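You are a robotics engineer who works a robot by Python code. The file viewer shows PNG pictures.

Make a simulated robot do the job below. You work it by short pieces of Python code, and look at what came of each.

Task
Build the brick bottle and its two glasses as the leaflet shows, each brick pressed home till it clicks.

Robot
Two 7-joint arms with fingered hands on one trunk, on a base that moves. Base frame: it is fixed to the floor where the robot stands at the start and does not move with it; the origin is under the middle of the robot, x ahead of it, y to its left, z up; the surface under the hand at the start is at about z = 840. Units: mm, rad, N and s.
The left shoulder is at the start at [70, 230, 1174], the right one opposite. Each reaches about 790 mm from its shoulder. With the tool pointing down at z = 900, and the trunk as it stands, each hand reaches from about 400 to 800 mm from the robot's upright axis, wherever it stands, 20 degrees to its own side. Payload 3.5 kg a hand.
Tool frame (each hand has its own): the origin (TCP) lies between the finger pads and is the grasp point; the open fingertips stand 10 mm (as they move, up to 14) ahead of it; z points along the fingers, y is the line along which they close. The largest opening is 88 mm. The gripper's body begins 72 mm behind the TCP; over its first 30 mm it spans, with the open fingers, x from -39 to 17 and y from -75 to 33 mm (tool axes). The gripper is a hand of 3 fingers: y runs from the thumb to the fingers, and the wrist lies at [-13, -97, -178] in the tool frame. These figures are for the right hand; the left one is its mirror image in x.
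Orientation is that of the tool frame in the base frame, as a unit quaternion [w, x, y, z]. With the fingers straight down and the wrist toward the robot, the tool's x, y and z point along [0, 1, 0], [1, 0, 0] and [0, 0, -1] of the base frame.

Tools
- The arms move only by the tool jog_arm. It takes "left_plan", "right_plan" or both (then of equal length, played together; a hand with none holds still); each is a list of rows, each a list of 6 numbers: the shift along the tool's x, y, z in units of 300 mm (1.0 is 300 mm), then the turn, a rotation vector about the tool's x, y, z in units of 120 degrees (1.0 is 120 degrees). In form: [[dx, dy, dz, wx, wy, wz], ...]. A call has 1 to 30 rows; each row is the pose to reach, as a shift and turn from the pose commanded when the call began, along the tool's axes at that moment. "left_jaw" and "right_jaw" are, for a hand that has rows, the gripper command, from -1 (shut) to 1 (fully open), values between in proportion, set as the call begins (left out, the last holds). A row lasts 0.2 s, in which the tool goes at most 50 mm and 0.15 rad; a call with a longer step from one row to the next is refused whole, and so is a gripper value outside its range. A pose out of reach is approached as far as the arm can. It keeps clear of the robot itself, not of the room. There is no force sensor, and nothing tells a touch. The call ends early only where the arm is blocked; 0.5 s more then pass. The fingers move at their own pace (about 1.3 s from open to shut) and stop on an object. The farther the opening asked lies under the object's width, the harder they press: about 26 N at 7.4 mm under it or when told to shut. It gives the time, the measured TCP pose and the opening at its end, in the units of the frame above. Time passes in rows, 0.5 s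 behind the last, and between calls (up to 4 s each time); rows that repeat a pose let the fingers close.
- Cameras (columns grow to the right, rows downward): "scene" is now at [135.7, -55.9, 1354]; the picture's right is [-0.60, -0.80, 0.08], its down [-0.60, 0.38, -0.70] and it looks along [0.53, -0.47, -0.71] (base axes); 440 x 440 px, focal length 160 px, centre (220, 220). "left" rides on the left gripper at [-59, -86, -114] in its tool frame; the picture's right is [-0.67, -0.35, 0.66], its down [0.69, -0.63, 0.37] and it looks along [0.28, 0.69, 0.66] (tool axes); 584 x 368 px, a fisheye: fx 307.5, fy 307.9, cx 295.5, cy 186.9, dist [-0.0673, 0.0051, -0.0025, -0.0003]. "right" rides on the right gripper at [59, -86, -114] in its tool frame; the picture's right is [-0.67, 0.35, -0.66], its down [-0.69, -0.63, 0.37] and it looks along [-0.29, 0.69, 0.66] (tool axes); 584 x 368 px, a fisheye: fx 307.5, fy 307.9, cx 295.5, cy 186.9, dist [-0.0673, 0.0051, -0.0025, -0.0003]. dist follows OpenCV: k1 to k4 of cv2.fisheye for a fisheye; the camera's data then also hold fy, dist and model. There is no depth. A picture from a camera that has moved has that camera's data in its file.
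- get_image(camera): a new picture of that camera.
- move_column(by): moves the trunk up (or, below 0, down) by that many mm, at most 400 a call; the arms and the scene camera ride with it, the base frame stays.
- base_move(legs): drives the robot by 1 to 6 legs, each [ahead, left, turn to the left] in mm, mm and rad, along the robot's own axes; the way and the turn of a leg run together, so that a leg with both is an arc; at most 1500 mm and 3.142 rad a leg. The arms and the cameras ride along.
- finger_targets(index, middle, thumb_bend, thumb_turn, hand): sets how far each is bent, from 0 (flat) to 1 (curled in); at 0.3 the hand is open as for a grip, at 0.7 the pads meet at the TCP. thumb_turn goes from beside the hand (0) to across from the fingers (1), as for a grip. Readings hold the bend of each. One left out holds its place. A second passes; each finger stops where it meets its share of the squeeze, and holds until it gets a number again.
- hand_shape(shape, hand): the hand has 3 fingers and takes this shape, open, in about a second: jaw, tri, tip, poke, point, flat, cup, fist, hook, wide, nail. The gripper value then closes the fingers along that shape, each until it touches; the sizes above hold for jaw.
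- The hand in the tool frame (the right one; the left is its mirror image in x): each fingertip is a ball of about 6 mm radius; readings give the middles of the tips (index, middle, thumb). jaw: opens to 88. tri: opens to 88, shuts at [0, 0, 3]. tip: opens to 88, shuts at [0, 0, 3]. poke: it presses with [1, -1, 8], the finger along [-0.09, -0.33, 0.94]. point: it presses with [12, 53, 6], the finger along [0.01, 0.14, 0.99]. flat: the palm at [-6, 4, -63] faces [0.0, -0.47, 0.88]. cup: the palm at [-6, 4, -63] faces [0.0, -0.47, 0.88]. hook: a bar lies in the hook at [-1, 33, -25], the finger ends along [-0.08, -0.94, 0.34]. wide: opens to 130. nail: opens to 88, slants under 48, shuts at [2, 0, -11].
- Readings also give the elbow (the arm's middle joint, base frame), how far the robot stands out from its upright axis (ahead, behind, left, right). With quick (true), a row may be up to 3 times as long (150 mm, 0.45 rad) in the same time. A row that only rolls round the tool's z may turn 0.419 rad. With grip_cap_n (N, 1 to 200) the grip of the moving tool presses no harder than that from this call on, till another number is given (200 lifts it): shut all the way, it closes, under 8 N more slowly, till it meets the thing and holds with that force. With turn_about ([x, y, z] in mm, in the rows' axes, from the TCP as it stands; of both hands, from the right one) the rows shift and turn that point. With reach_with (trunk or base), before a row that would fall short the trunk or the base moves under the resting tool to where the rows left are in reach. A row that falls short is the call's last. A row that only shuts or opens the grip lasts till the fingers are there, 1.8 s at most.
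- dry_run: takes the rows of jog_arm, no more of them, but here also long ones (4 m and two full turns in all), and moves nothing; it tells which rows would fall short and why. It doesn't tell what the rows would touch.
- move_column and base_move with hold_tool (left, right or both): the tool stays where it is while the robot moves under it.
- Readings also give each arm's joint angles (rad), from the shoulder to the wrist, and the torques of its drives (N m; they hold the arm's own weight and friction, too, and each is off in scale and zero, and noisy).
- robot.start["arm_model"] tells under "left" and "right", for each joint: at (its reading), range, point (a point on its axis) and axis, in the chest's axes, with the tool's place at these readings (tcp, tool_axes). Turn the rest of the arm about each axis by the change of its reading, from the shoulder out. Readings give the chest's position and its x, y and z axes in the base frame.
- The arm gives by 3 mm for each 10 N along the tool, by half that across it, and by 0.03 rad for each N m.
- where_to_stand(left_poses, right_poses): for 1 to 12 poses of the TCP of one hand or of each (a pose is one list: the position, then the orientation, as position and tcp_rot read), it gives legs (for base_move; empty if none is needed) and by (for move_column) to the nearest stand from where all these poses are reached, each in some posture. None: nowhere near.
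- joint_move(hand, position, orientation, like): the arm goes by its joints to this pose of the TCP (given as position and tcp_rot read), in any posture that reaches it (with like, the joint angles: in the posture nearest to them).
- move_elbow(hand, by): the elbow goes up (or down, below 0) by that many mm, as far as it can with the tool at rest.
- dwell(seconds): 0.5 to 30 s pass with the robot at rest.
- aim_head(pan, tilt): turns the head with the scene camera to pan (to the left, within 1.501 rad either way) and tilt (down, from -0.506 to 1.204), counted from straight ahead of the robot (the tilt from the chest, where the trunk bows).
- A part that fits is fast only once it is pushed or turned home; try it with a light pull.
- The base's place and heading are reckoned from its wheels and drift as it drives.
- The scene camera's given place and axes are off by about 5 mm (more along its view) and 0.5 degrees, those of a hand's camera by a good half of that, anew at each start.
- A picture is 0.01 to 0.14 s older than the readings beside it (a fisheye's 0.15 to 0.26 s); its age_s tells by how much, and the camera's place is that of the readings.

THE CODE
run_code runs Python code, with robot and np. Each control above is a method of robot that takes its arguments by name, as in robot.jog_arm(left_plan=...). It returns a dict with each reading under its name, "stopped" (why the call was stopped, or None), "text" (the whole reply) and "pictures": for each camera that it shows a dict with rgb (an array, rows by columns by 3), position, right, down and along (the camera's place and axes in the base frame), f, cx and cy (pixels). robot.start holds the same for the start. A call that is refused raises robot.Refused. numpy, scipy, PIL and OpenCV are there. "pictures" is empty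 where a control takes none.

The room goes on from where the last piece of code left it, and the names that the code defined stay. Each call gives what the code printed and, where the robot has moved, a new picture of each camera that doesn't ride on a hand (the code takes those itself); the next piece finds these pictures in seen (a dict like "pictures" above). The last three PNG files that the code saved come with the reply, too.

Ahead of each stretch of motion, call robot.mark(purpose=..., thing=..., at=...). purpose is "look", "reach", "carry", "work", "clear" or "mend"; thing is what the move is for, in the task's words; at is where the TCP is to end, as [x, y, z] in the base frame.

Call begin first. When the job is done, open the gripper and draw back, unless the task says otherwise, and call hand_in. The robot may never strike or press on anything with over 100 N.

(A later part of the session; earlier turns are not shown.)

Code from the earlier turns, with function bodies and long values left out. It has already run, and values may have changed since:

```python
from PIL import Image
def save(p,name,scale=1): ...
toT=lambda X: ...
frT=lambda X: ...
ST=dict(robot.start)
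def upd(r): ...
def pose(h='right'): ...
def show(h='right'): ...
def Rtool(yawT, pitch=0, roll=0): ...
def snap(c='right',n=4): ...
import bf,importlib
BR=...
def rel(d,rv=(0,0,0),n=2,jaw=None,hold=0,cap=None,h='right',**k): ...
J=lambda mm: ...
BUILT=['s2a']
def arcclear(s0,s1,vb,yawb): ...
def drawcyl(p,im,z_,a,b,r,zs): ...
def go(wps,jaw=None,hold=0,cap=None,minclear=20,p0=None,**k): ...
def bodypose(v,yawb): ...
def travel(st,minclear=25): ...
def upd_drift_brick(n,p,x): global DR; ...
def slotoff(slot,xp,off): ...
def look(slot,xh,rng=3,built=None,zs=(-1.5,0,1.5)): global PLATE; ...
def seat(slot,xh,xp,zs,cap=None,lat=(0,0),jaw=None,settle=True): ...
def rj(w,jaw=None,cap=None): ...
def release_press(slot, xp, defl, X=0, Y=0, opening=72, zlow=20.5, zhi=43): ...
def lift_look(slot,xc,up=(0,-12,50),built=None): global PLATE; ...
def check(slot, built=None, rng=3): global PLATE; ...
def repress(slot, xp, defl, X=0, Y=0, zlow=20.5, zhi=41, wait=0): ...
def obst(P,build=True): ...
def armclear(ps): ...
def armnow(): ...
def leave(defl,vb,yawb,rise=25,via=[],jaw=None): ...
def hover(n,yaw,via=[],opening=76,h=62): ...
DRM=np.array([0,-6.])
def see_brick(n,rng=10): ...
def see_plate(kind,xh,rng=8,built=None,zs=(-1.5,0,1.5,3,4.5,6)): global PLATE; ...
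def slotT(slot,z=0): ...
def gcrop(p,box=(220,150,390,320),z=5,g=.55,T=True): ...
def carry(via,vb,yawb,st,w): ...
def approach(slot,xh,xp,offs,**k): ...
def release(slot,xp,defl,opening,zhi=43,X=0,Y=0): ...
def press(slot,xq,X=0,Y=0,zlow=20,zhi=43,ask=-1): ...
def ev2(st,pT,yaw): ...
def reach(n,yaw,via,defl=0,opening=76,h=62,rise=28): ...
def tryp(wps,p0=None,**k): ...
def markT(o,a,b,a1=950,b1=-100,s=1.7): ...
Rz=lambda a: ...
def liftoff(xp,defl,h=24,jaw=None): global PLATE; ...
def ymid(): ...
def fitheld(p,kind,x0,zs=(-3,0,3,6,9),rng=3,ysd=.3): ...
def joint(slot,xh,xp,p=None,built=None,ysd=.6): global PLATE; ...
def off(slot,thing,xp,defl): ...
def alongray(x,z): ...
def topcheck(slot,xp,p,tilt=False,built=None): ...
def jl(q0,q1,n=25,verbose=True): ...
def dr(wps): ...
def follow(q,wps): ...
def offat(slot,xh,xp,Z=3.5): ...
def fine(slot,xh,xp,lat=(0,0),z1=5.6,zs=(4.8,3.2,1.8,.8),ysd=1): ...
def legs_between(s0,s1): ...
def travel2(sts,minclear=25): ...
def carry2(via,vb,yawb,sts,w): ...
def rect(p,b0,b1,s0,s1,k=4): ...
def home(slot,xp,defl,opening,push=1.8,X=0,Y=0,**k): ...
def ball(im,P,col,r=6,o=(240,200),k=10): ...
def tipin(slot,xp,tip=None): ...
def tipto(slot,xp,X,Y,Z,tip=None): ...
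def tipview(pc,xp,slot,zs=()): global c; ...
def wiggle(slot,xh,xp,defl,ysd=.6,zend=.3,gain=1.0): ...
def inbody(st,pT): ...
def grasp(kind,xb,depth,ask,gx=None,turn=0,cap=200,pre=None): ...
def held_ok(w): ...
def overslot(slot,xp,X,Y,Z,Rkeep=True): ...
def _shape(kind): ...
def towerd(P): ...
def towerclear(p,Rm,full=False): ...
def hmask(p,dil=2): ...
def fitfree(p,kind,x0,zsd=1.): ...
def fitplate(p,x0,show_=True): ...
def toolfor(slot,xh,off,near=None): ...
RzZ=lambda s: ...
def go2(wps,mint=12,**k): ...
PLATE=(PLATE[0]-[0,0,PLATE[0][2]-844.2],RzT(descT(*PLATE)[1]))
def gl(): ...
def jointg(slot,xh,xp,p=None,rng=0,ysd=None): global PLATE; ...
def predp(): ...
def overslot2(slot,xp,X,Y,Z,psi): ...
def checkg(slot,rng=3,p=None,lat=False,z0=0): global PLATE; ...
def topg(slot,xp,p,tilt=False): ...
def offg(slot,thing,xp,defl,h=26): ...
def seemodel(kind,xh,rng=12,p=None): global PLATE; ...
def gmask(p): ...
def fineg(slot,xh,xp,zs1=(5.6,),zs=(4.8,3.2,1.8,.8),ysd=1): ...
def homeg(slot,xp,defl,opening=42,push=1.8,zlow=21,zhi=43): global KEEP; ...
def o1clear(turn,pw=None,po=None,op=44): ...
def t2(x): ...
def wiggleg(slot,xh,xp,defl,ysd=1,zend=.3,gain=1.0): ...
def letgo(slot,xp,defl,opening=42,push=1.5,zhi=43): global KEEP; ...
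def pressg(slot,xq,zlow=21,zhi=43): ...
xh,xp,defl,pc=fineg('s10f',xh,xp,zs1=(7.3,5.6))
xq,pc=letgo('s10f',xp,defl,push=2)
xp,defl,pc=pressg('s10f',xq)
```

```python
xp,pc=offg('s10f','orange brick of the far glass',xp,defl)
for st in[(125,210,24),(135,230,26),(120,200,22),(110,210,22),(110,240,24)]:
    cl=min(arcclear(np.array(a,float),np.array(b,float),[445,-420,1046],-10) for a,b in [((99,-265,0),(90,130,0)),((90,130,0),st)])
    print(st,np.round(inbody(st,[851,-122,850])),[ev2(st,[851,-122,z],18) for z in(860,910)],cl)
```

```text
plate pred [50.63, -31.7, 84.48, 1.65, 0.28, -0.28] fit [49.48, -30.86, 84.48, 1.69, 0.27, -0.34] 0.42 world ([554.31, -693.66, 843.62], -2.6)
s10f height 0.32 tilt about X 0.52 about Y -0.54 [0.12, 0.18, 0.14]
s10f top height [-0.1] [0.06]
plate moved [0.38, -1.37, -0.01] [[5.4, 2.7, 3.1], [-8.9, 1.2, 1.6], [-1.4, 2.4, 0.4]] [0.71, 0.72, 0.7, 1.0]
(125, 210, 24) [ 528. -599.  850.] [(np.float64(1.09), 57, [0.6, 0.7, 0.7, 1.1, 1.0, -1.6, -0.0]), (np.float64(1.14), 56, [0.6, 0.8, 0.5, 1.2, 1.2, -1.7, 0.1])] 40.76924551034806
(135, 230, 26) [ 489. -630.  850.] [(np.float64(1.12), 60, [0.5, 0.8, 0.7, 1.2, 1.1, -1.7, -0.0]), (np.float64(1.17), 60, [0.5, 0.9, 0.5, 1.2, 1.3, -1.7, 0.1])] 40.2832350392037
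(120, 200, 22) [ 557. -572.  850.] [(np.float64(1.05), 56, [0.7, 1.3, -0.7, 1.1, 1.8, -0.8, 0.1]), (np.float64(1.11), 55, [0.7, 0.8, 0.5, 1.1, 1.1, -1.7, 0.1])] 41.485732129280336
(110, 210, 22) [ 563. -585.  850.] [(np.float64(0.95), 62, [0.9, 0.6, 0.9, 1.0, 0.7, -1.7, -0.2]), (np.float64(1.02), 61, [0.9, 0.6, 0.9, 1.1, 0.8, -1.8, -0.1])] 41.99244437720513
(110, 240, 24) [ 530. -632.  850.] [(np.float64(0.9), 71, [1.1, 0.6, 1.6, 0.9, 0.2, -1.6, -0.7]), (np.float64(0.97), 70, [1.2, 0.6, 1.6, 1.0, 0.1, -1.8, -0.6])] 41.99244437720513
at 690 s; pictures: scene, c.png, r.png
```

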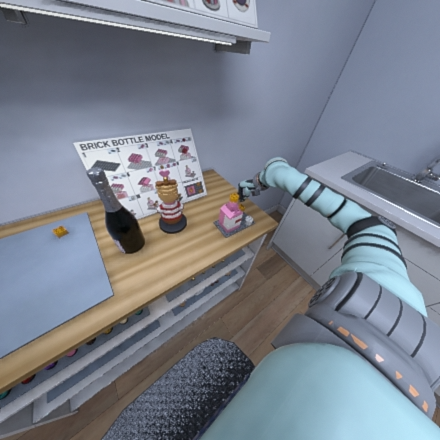

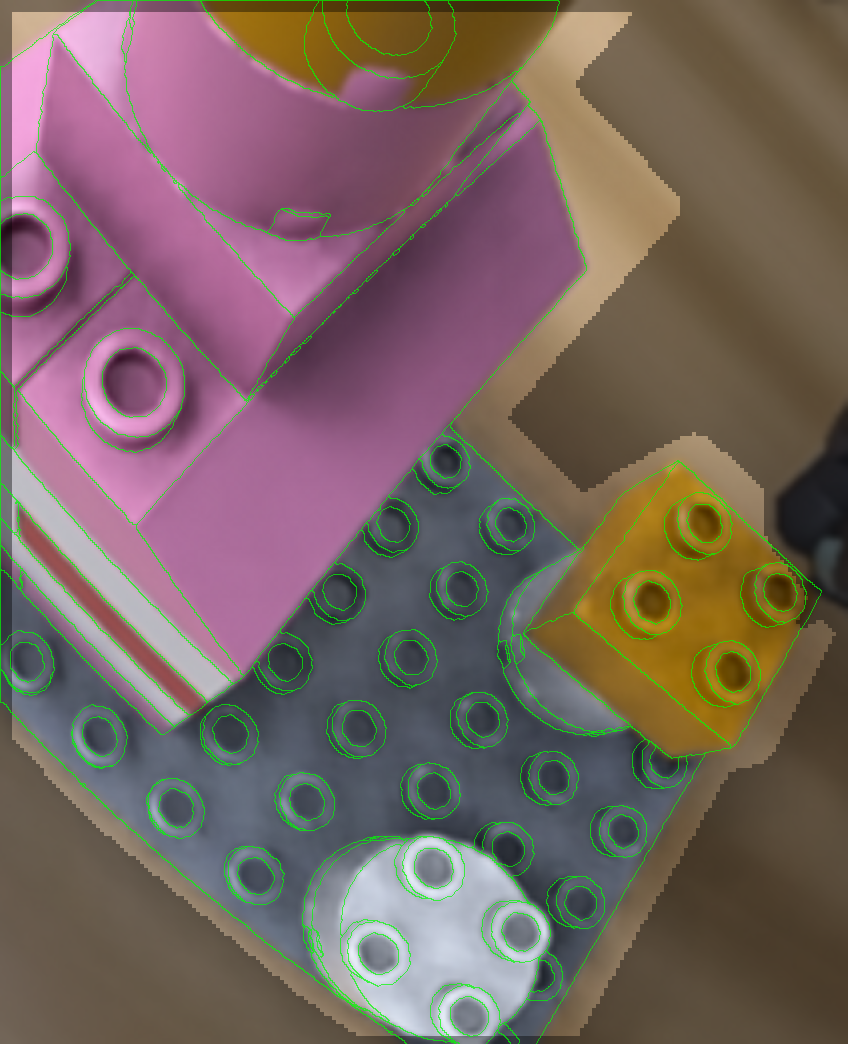

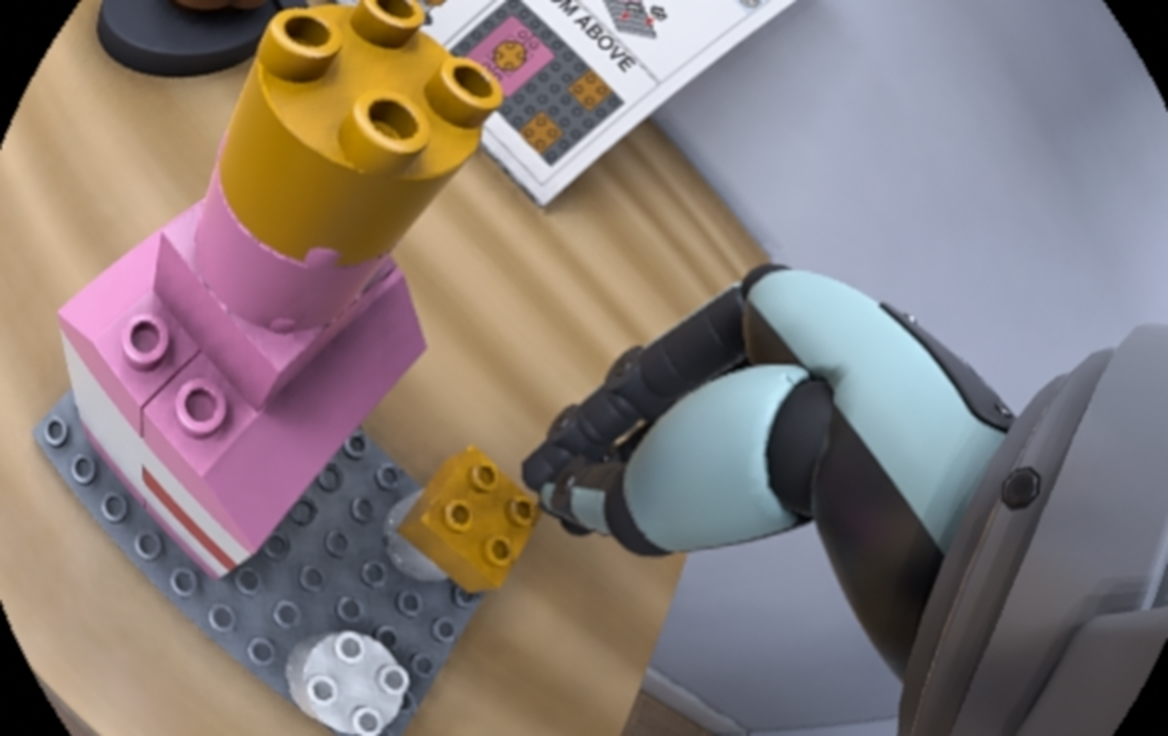

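```python
BUILT.append('s10f')
robot.mark(purpose='reach',thing='orange brick of the near glass',at=list(frT([850,-124,859])))
w=[(frT([584,-750,985]),Rtool(-1)),(frT([574,-738,1040]),Rtool(-3)),bodypose([445,-420,1046],-8)]
go2(w,jaw=J(76),mint=20);print(ST['right_fingertips'])
travel2([(90,130,0),(125,212,24)]);show();DRM[:]=[2,-12]
hover('O2',18,via=[(frT([800,-70,990]),Rtool(17))],opening=60)
xb,p=see_brick('O2',rng=14)
```

```text
tower clear (36, 0)
rows 6 clear 177 elbow [ 194.5 -806.2 1167.3]
right t=692.3 pos [ 283.5 -825.7 1044.1] T [ 545.9 -681.3 1044.1] yawT -7.6 z-axis [   -1.    -3. -1000.] open 75.8 q [0.037, 1.665, 0.384, 2.07, 1.798, -1.491, 1.148] base [3.5, -283.1, -0.34]
[[5.0, 44.0, 4.1], [-9.0, 43.6, 2.7], [-0.1, -46.0, 1.5]]
legs [[-8.04, 395.28, -0.0], [51.66, 73.47, 0.42]] now [128.9 207.1  23.7] clear 41
right t=696.4 pos [ 662.7 -233.2 1044.3] T [ 702.5    4.5 1044.3] yawT 16.2 z-axis [   -3.    -3. -1000.] open 75.8 q [0.035, 1.663, 0.387, 2.07, 1.798, -1.494, 1.147] base [191.3, 151.3, 0.068]
rows 8 clear 80 elbow [ 479.2 -209.4 1061.5]
right t=698.5 pos [ 758.2 -403.8  908.2] T [ 850.1 -123.8  908.2] yawT 18.0 z-axis [    4.     4. -1000.] open 59.6 q [0.433, 1.311, -0.049, 1.257, 1.655, -1.223, 0.265] base [191.2, 151.2, 0.068]
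arm clear 54
O2 pred [0.89, -1.24, 62.18, 0.03, 0.25, -0.1] fit [-3.47, -2.89, 62.28, 0.97, 0.25, -0.1] [0.09, 0.13, 0.24, 0.13] 0.51
drift [  1.8 -16.7]
at 699 s; pictures: scene, r.png, c.png
```

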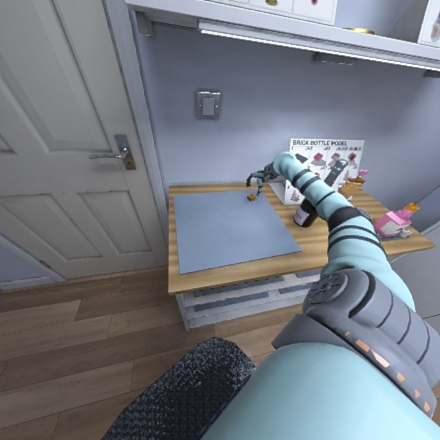

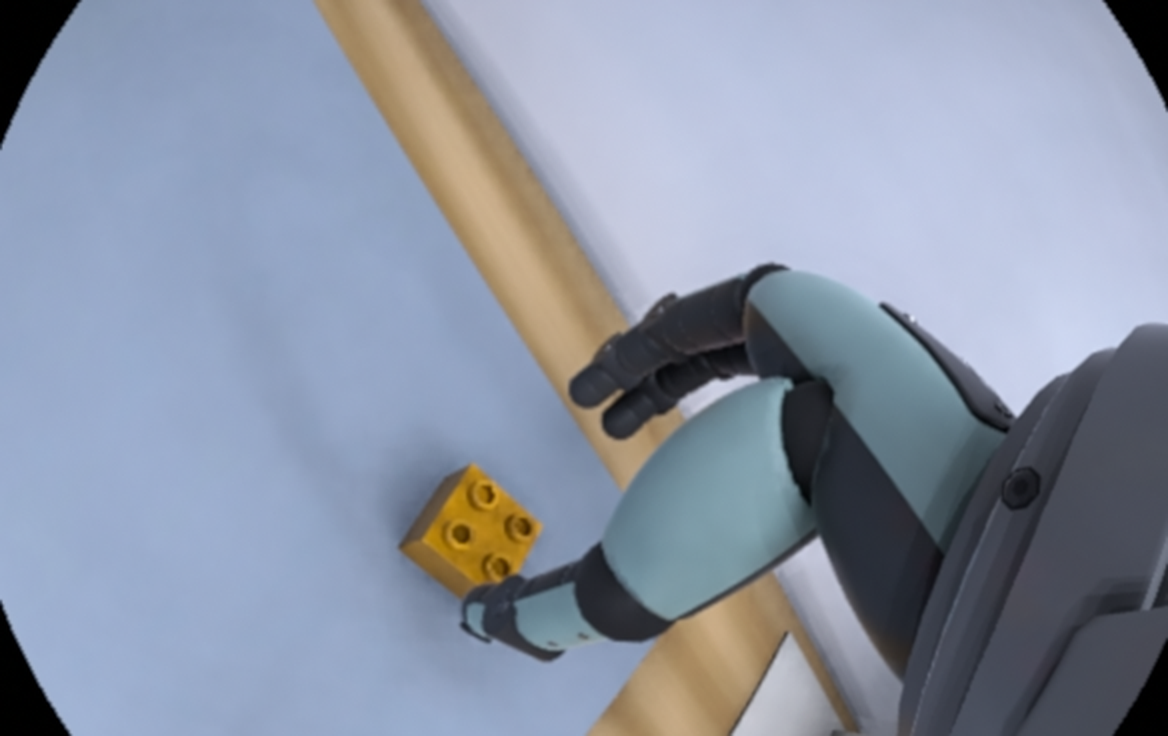

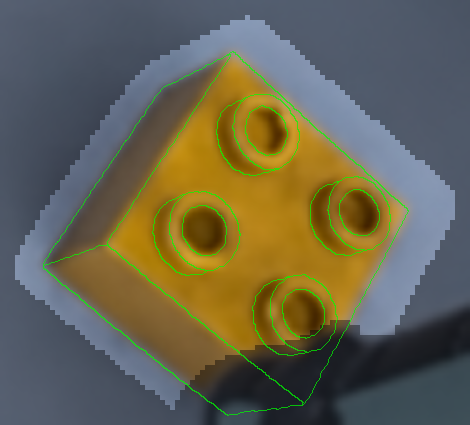

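```python
xh=grasp('22',xb,13.6,0,cap=8,pre=46);print('arm clear',armnow())
held_ok(31.6)
robot.mark(purpose='carry',thing='orange brick of the near glass',at=list(PLATE[0]+PLATE[1]@np.array([48,-32,41.])))
rel([0,0,-30],n=3);held_ok(31.6);show();print(ST['right_fingertips'])
p=snap('right',6);xh,vh=fitheld(p,'22',xh);Image.fromarray(bf.overlay(vh,6)).save('c.png');save(p,'r.png',2)
```

```text
right t=702.0 pos [ 758.2 -407.9  859. ] T [ 851.4 -127.6  859. ] yawT 17.2 z-axis [    1.    -1. -1000.] open 25.6 q [0.414, 1.232, -0.073, 1.201, 1.574, -1.133, 0.206] base [191.2, 151.2, 0.068]
z before 858.7 [[4.6, 17.7, 4.3], [-9.0, 19.4, 3.9], [0.5, -21.1, 2.8]] [0.58, 0.58, 0.57, 1.0]
arm clear 51
right t=703.1 pos [ 757.7 -408.5  888.3] T [ 851.2 -128.4  888.3] yawT 17.2 z-axis [   -1.    -1. -1000.] open 25.9 q [0.422, 1.285, -0.061, 1.236, 1.62, -1.189, 0.251] base [191.2, 151.2, 0.068]
[[5.8, 17.4, 2.8], [-9.0, 19.4, 3.9], [0.5, -21.1, 2.8]]
held [2.06, -3.06, 13.18, 0.82, -0.52, 0.25] [0.08, 0.16, 0.17, 0.13, 0.18, 0.14] 0.47 ymid -3.5
at 703 s; pictures: scene, c.png, r.png
```

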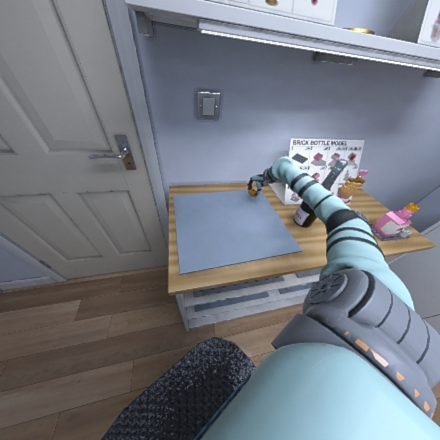

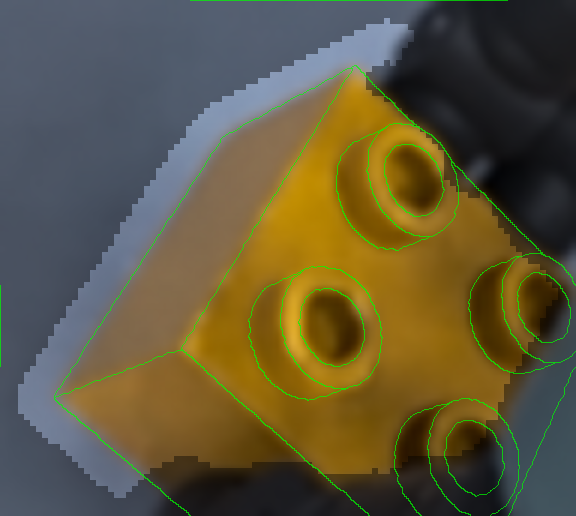

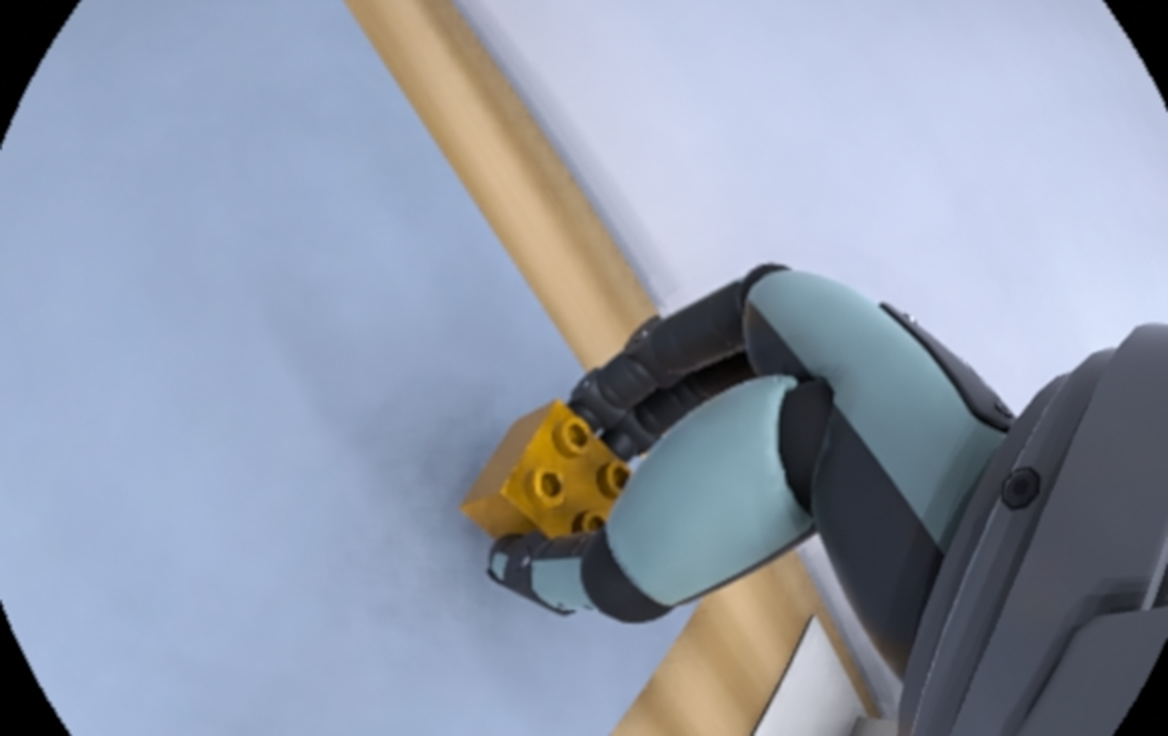

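```python
BR.pop('O2',None)
go([(frT([805,-70,985]),Rtool(17)),bodypose([445,-420,1052],-5)]);held_ok(31.6)
travel2([(90,130,0),(92,-272,0)]);show();held_ok(31.6)
upd(robot.dwell(seconds=.5));p=snap('right',6);save(p,'r.png',2)
xp,cst=seemodel('22',xh,p=p,rng=16)
w=[toolfor('s10n',xh,(16,-4,155),near=pose()[1]),toolfor('s10n',xh,(14,-4,95),near=pose()[1]),toolfor('s10n',xh,(4,-2,34),near=pose()[1])]
print([toT(a[0]) for a in w],[towerclear(*a) for a in w],[towerclear(*toolfor('s10n',xh,(0,0,z))) for z in(0,10,20)]);tryp(w)
```

```text
rows 8 clear 84 elbow [ 428.3 -249.9 1162.4]
right t=705.1 pos [ 663.6 -235.8 1054.7] T [ 704.2    2.4 1054.7] yawT 18.3 z-axis [    0.     3. -1000.] open 24.9 q [0.038, 1.662, 0.417, 2.04, 1.845, -1.499, 1.08] base [191.2, 151.2, 0.068]
legs [[-54.17, -67.82, -0.41], [2.0, -402.0, 0.0]] now [  89.9 -266.1    0.1] clear 43
right t=709.4 pos [ 272.  -825.5 1053.8] T [ 535.  -685.  1053.8] yawT -5.7 z-axis [   -3.     1. -1000.] open 26.5 q [0.037, 1.663, 0.415, 2.04, 1.845, -1.499, 1.077] base [-5.3, -280.8, -0.343]
plate pred [-7.44, 19.44, 209.74, -2.92, -0.01, -0.04] fit [-8.57, 20.36, 209.51, -2.86, -0.04, -0.08] [0.04, 0.04, 0.11, 0.03, 0.02, 0.02] 0.49
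world ([555.11, -694.88, 843.86], -2.7)
[array([ 519.3, -758.9, 1037.7]), array([ 519.4, -757. ,  977.7]), array([ 521.8, -747.2,  916.7])] [np.float64(76.35738543527226), np.float64(64.3868931682232), np.float64(40.147720404860195)] [np.float64(30.308904571268407), np.float64(33.591174950886526), np.float64(34.32322302388349)]
7 clear 200 every row is in reach
at 710 s; pictures: scene, r.png, c.png
```

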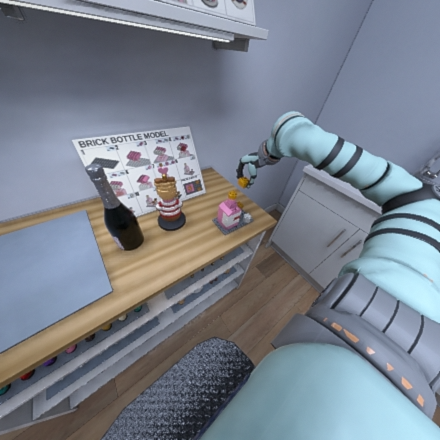

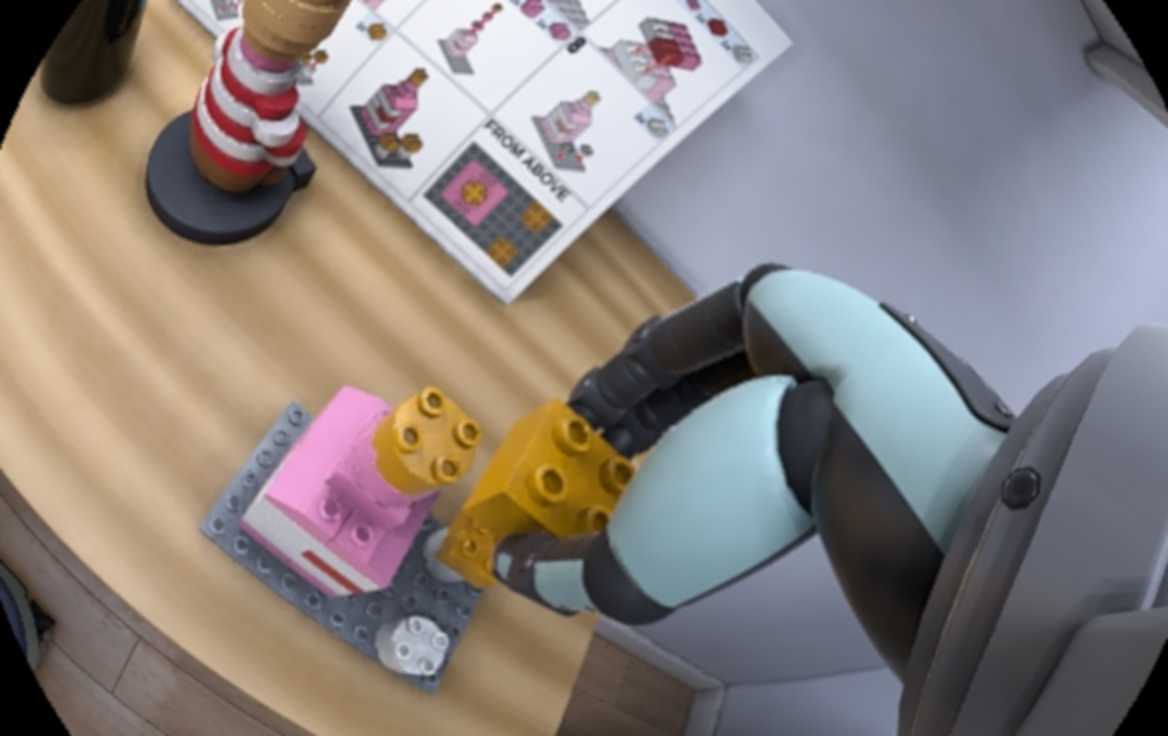

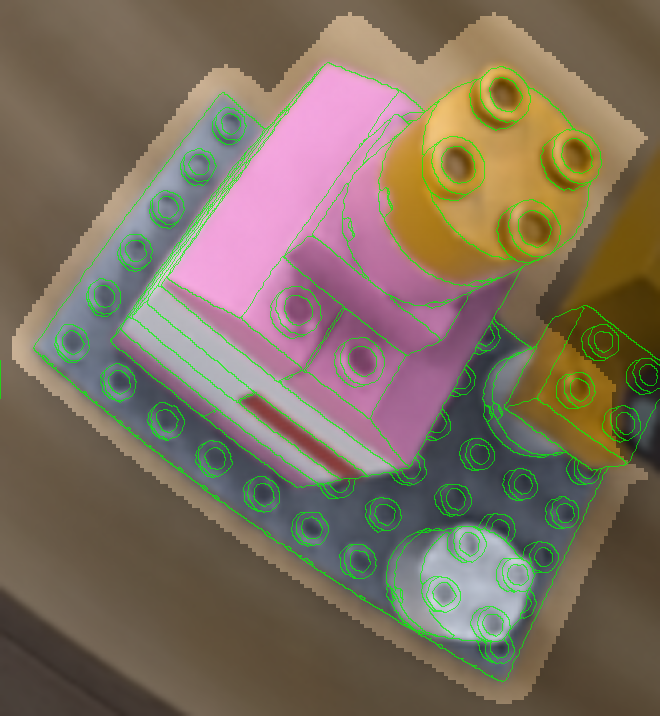

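```python
go2(w,mint=20);upd(robot.dwell(seconds=.5));held_ok(31.6);KEEP=None
xh,xp,pc=jointg('s10n',xh,predp(),rng=4,ysd=1);print(towerclear(*pose()),ST['right_fingertips']);save(pc,'r.png',2)
```

```text
tower clear (40, 3)
rows 7 clear 200 elbow [ 149.5 -788.6 1028.5]
right t=711.6 pos [ 239.6 -879.3  915.3] T [ 522.7 -746.6  915.3] yawT -1.8 z-axis [  -12.    -1. -1000.] open 26.5 q [-0.056, 1.211, 0.377, 1.957, 1.543, -1.443, 0.677] base [-5.2, -280.7, -0.343]
joint held [1.37, -1.95, 13.42, 0.98, 0.11, -2.59] [0.09, 0.17, 0.18, 0.15, 0.16, 0.16] plate [53.1, 30.98, 72.46, 0.84, -0.3, 0.24] 0.5 ([555.11, -694.13, 843.03], -2.7) | off slot [3.96, 0.15, 33.82] [-0.14, -0.37, -2.83]
40.0879108689099 [[5.2, 18.7, 3.9], [-9.0, 19.0, 2.9], [0.4, -20.8, 2.2]]
at 712 s; pictures: scene, c.png, r.png
```

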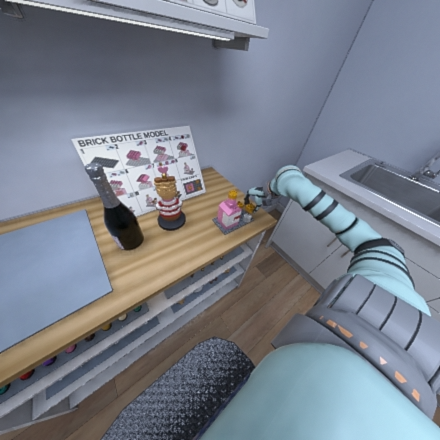

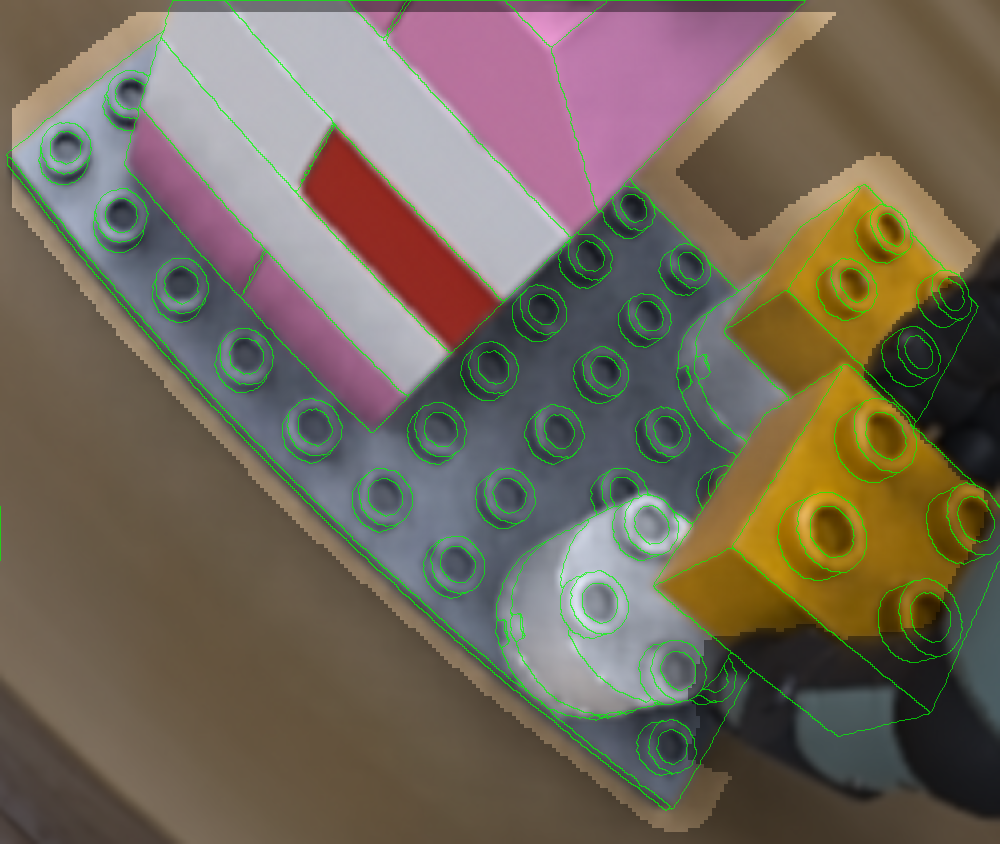

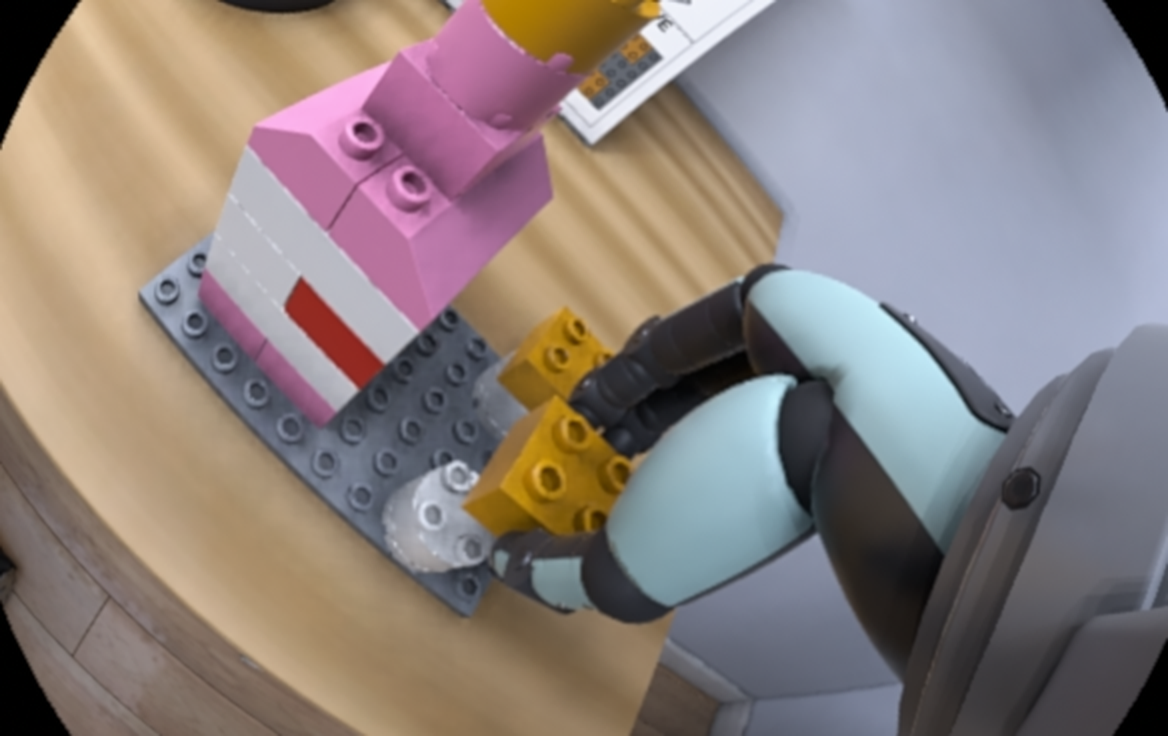

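```python
xc=approach('s10n',xh,xp,[(.5,0,20),(0,0,9)]);xh,xp,pc=jointg('s10n',xh,xc,rng=2,ysd=1);print(ST['right_fingertips'],towerclear(*pose()));offat('s10n',xh,xp,9)
```

```text
right t=713.6 pos [ 240.9 -876.3  891.1] T [ 522.9 -743.3  891.1] yawT -1.8 z-axis [  17.   38. -999.] open 27.6 q [-0.054, 1.126, 0.354, 1.93, 1.501, -1.4, 0.618] base [-5.2, -280.7, -0.343]
joint held [1.43, -2.08, 13.02, 0.22, 0.15, -1.37] [0.1, 0.2, 0.21, 0.16, 0.19, 0.18] plate [47.69, 30.44, 49.24, 0.88, 0.32, -2.52] 0.5 ([555.31, -693.74, 844.11], -2.7) | off slot [0.29, 0.02, 8.37] [0.66, 0.15, 1.15]
[[4.9, 18.4, 3.3], [-9.0, 19.0, 2.9], [-0.6, -21.2, 1.0]] 36.66348868422606
at Z=9.0 [0.01, -0.45, 9.0]
at 714 s; pictures: scene, c.png
```

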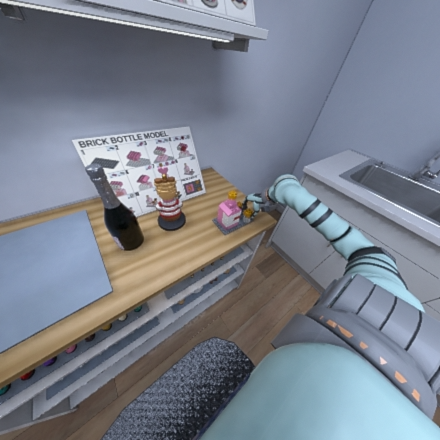

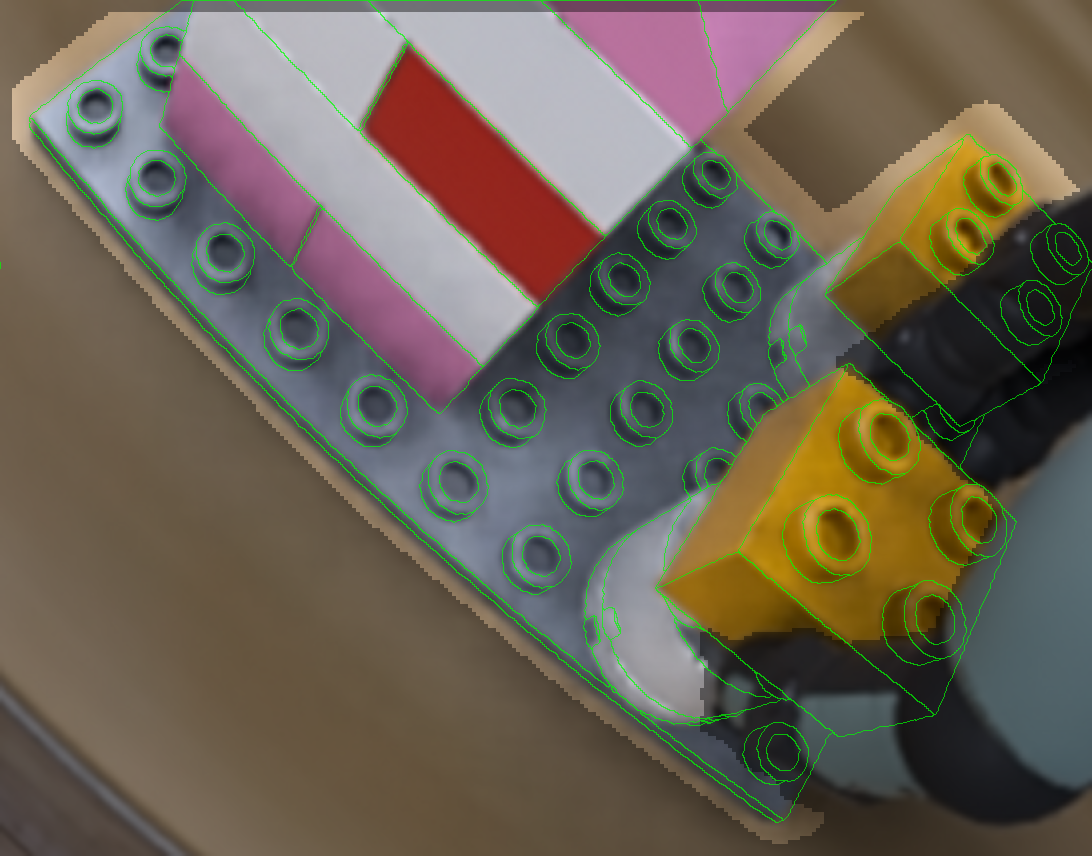

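```python
robot.mark(purpose='work',thing='orange brick of the near glass',at=list(toolfor('s10n',xh,(0,0,0),near=pose()[1])[0]))
xh,xp,defl,pc=fineg('s10n',xh,xp,zs1=(6.8,5.6));print(towerclear(*pose()))
```

```text
right t=714.7 pos [ 240.9 -874.4  889. ] T [ 522.3 -741.5  889. ] yawT -2.3 z-axis [    8.    20. -1000.] open 27.6 q [-0.052, 1.127, 0.34, 1.941, 1.473, -1.403, 0.641] base [-5.2, -280.7, -0.343]
F [ 0.4  0.1 -0.8] [[4.9, 18.4, 3.3], [-9.0, 19.0, 2.9], [-0.6, -21.2, 1.0]]
joint held [1.45, -2.32, 12.76, -0.02, 0.42, -1.45] [0.1, 0.21, 0.21, 0.17, 0.2, 0.18] plate [48.6, 30.28, 45.89, 0.36, 0.04, -1.38] 0.49 ([554.57, -693.67, 844.23], -2.6) | off slot [0.14, -0.32, 6.36] [0.38, -0.39, -0.07]
at Z=5.6 [0.5, 0.25, 5.6]
right t=716.1 pos [ 242.2 -874.8  883.4] T [ 523.6 -741.4  883.4] yawT -2.8 z-axis [   16.    27. -1000.] open 28.3 q [-0.051, 1.115, 0.335, 1.937, 1.457, -1.393, 0.642] base [-5.2, -280.7, -0.343]
F [-0.3  0.7 -2.4] [[4.9, 18.4, 3.3], [-9.0, 19.0, 2.9], [-0.6, -21.2, 1.0]]
joint held [1.1, -2.16, 12.2, -0.05, -0.15, -2.0] [0.11, 0.18, 0.19, 0.18, 0.18, 0.2] plate [48.32, 29.11, 42.31, 0.07, 0.37, -1.79] 0.48 ([554.64, -692.94, 842.61], -2.9) | off slot [0.17, 0.6, 2.82] [0.11, 0.51, -0.21]
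deflection 1.7081605123281065
at Z=3.5 [-0.16, 0.08, 3.5]
33.4860245335164
at 716 s; pictures: scene, c.png
```

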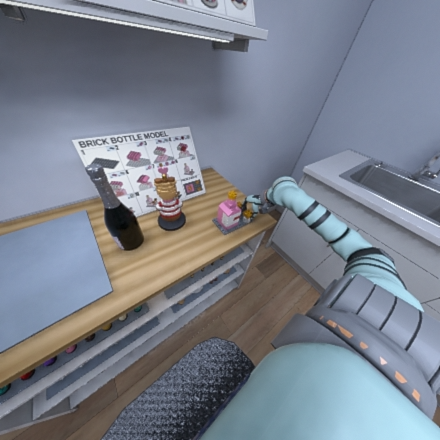

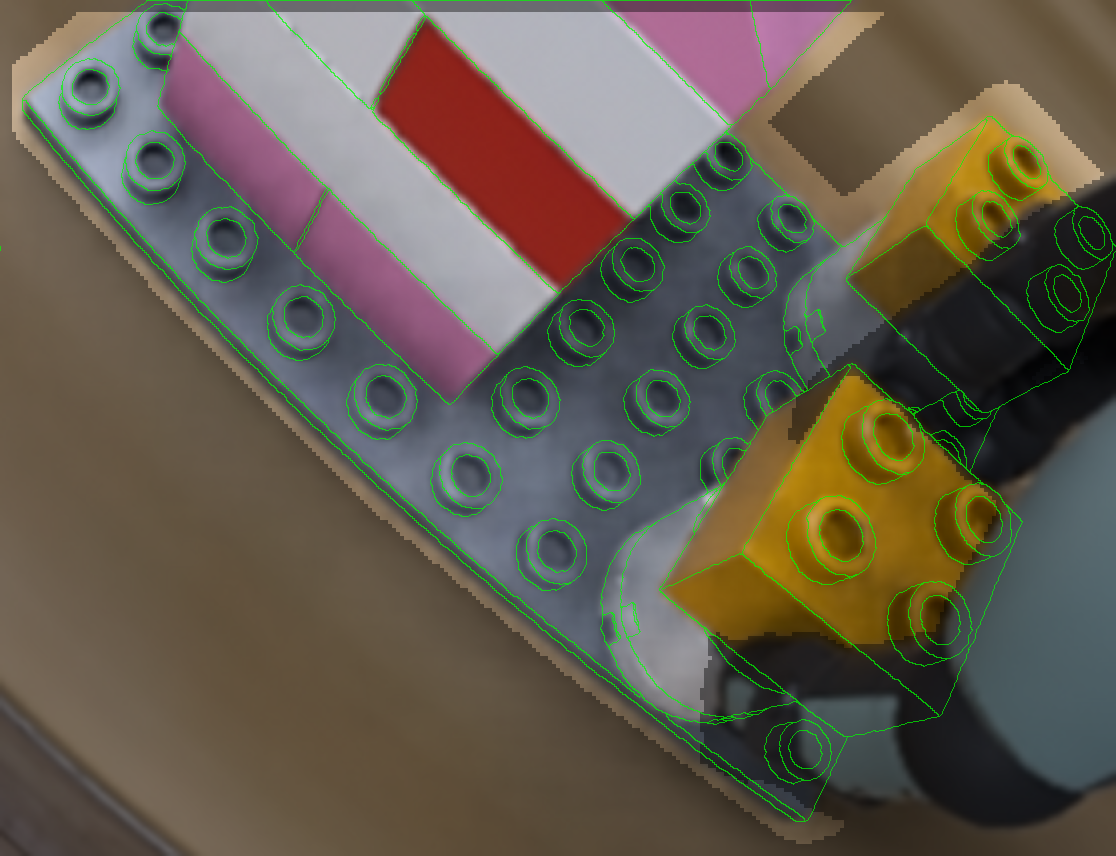

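```python
xq,pc=letgo('s10n',xp,defl,opening=40,push=2)
```

```text
plate pred [51.67, 30.9, 70.01, 0.11, 0.14, 0.33] fit [48.8, 30.34, 67.1, 0.04, 0.41, -1.05] 0.47 world ([553.94, -695.76, 845.55], -2.8)
s10n height 2.80 tilt about X -0.53 about Y 0.34 [0.08, 0.13, 0.1]
s10n top height [2.8] [0.07]
at 718 s; pictures: scene, c.png, r.png
```

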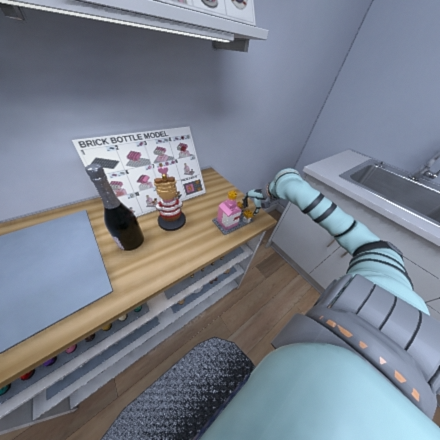

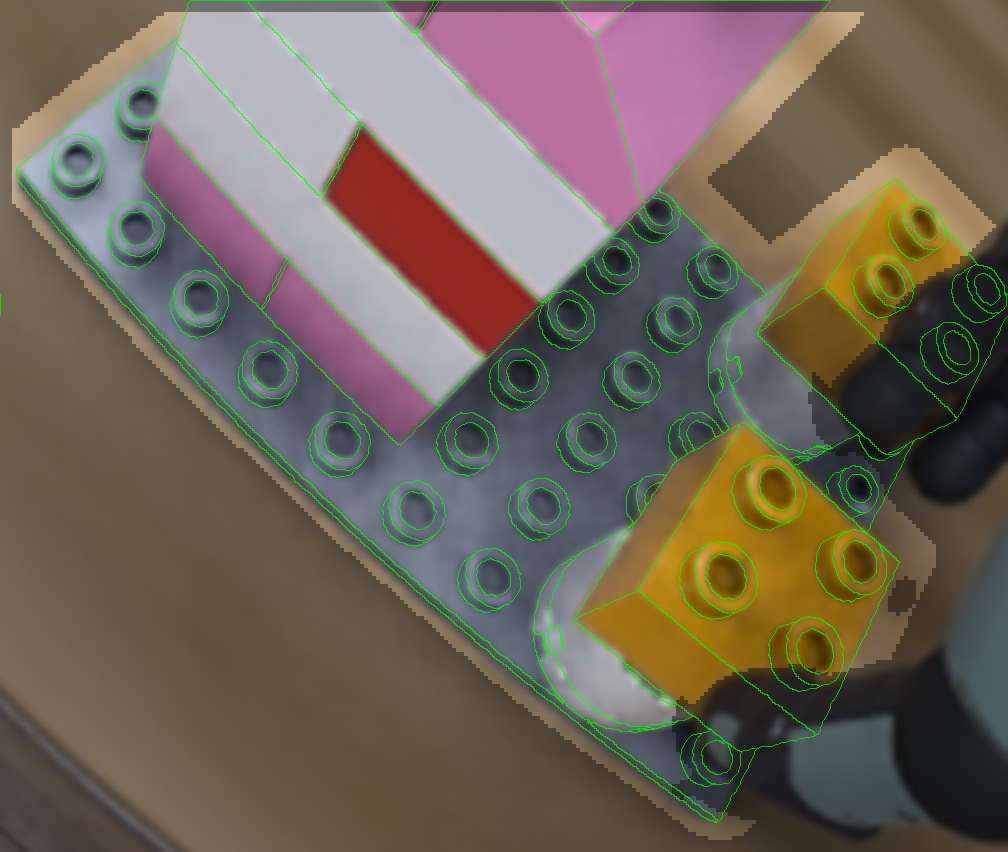

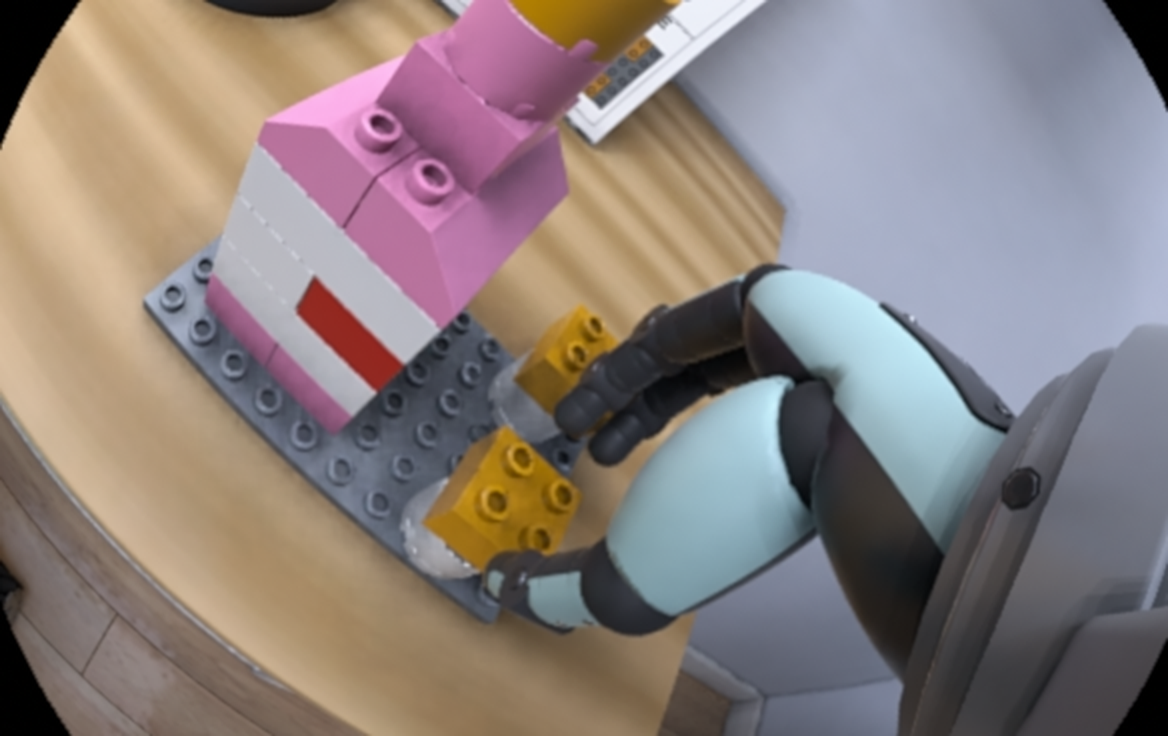

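```python
xq,pc=checkg('s10n',z0=3)
xp,defl,pc=pressg('s10n',xq)
```

```text
plate pred [48.8, 30.34, 67.1, 0.04, 0.41, -1.05] fit [48.76, 30.19, 67.01, 0.05, 0.49, -1.1] 0.46 world ([553.78, -695.79, 845.64], -2.9)
s10n height 2.80 tilt about X -0.48 about Y 0.29 [0.08, 0.13, 0.1]
shut to 0.0 [[5.1, 1.0, 2.2], [-8.9, 2.3, 2.3], [-0.8, -6.5, 3.5]]
right t=721.9 pos [ 240.2 -873.4  900.7] T [ 521.3 -740.8  900.7] yawT -2.9 z-axis [  -13.   -23. -1000.] open 0.0 q [-0.047, 1.164, 0.333, 1.976, 1.449, -1.435, 0.705] base [-5.2, -280.7, -0.343]
F [ -4.7  -0.3 -12. ]
plate pred [46.66, 29.19, 54.03, -0.08, 0.48, 0.0] fit [48.97, 30.54, 56.63, -0.04, 0.21, 1.42] 0.45 world ([555.24, -693.62, 842.97], -2.9)
s10n height 0.30 tilt about X 1.48 about Y -1.02 [0.13, 0.28, 0.21]
s10n top height [-0.2] [0.07]
deflection 10.102609454465004 TCP over slot [-1.48, 0.15, 32.15] [[4.7, -4.5, 1.4], [-8.6, -0.7, 2.3], [-2.0, 0.1, -0.7]] 33.36603826970008
at 722 s; pictures: scene, c.png, r.png
```

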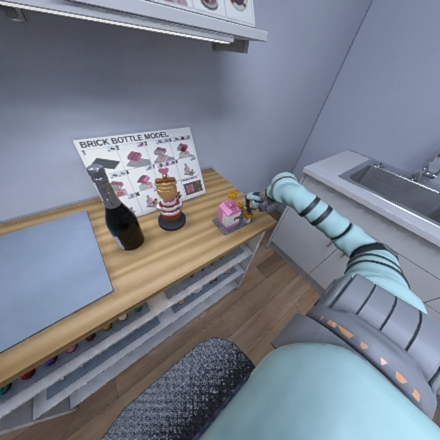

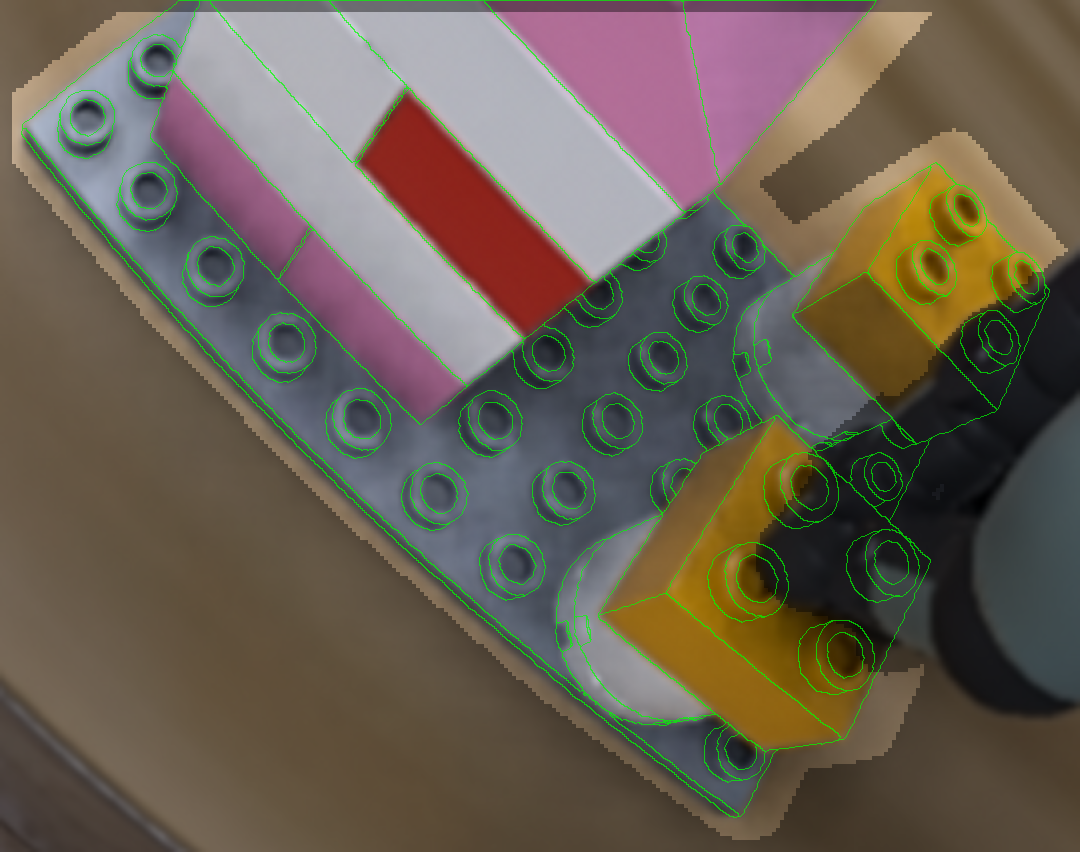

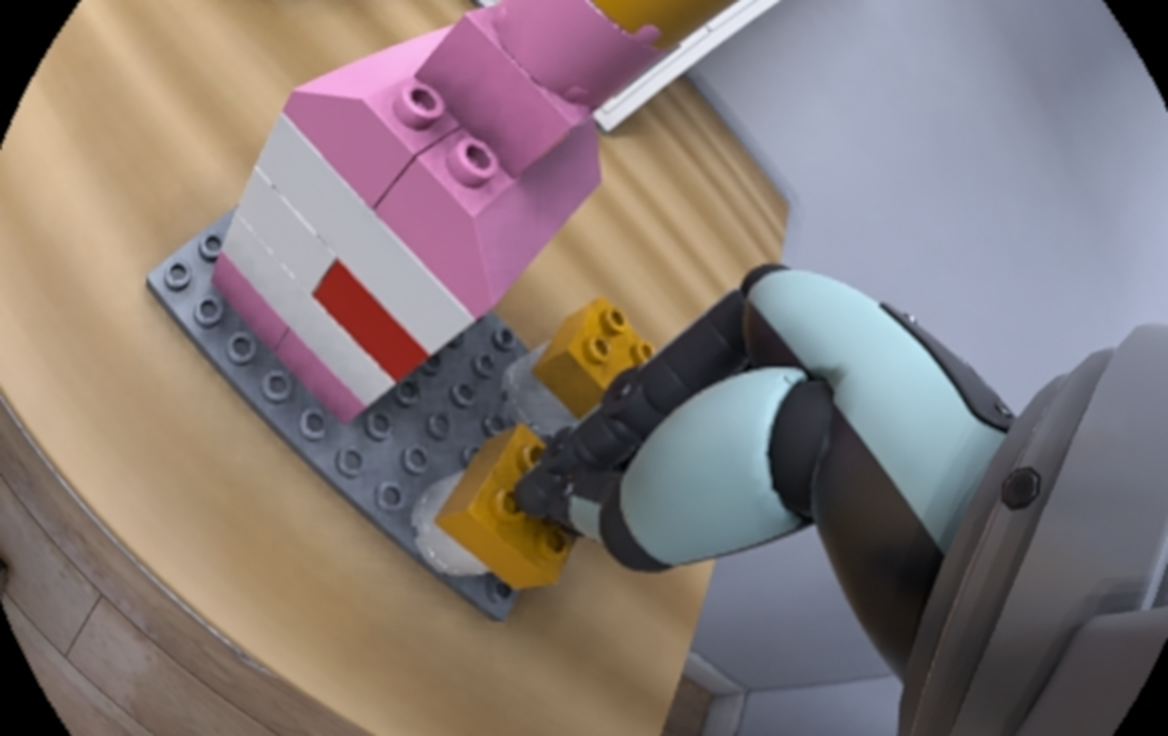

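```python
xp,pc=offg('s10n','orange brick of the near glass',xp,defl-2)
```

```text
plate pred [50.13, 31.22, 82.42, 0.21, -0.11, 1.33] fit [50.44, 31.76, 76.95, 0.09, -0.3, 1.31] 0.45 world ([555.84, -693.2, 848.43], -2.8)
s10n height 0.54 tilt about X 1.50 about Y -1.05 [0.12, 0.19, 0.14]
s10n top height [-0.29] [0.06]
plate moved [0.71, 0.2, 5.46] [[4.9, -2.8, 0.8], [-7.3, 1.0, 1.5], [-0.6, 1.4, 0.5]] [0.73, 0.72, 0.75, 1.0]
at 723 s; pictures: scene, c.png, r.png
```

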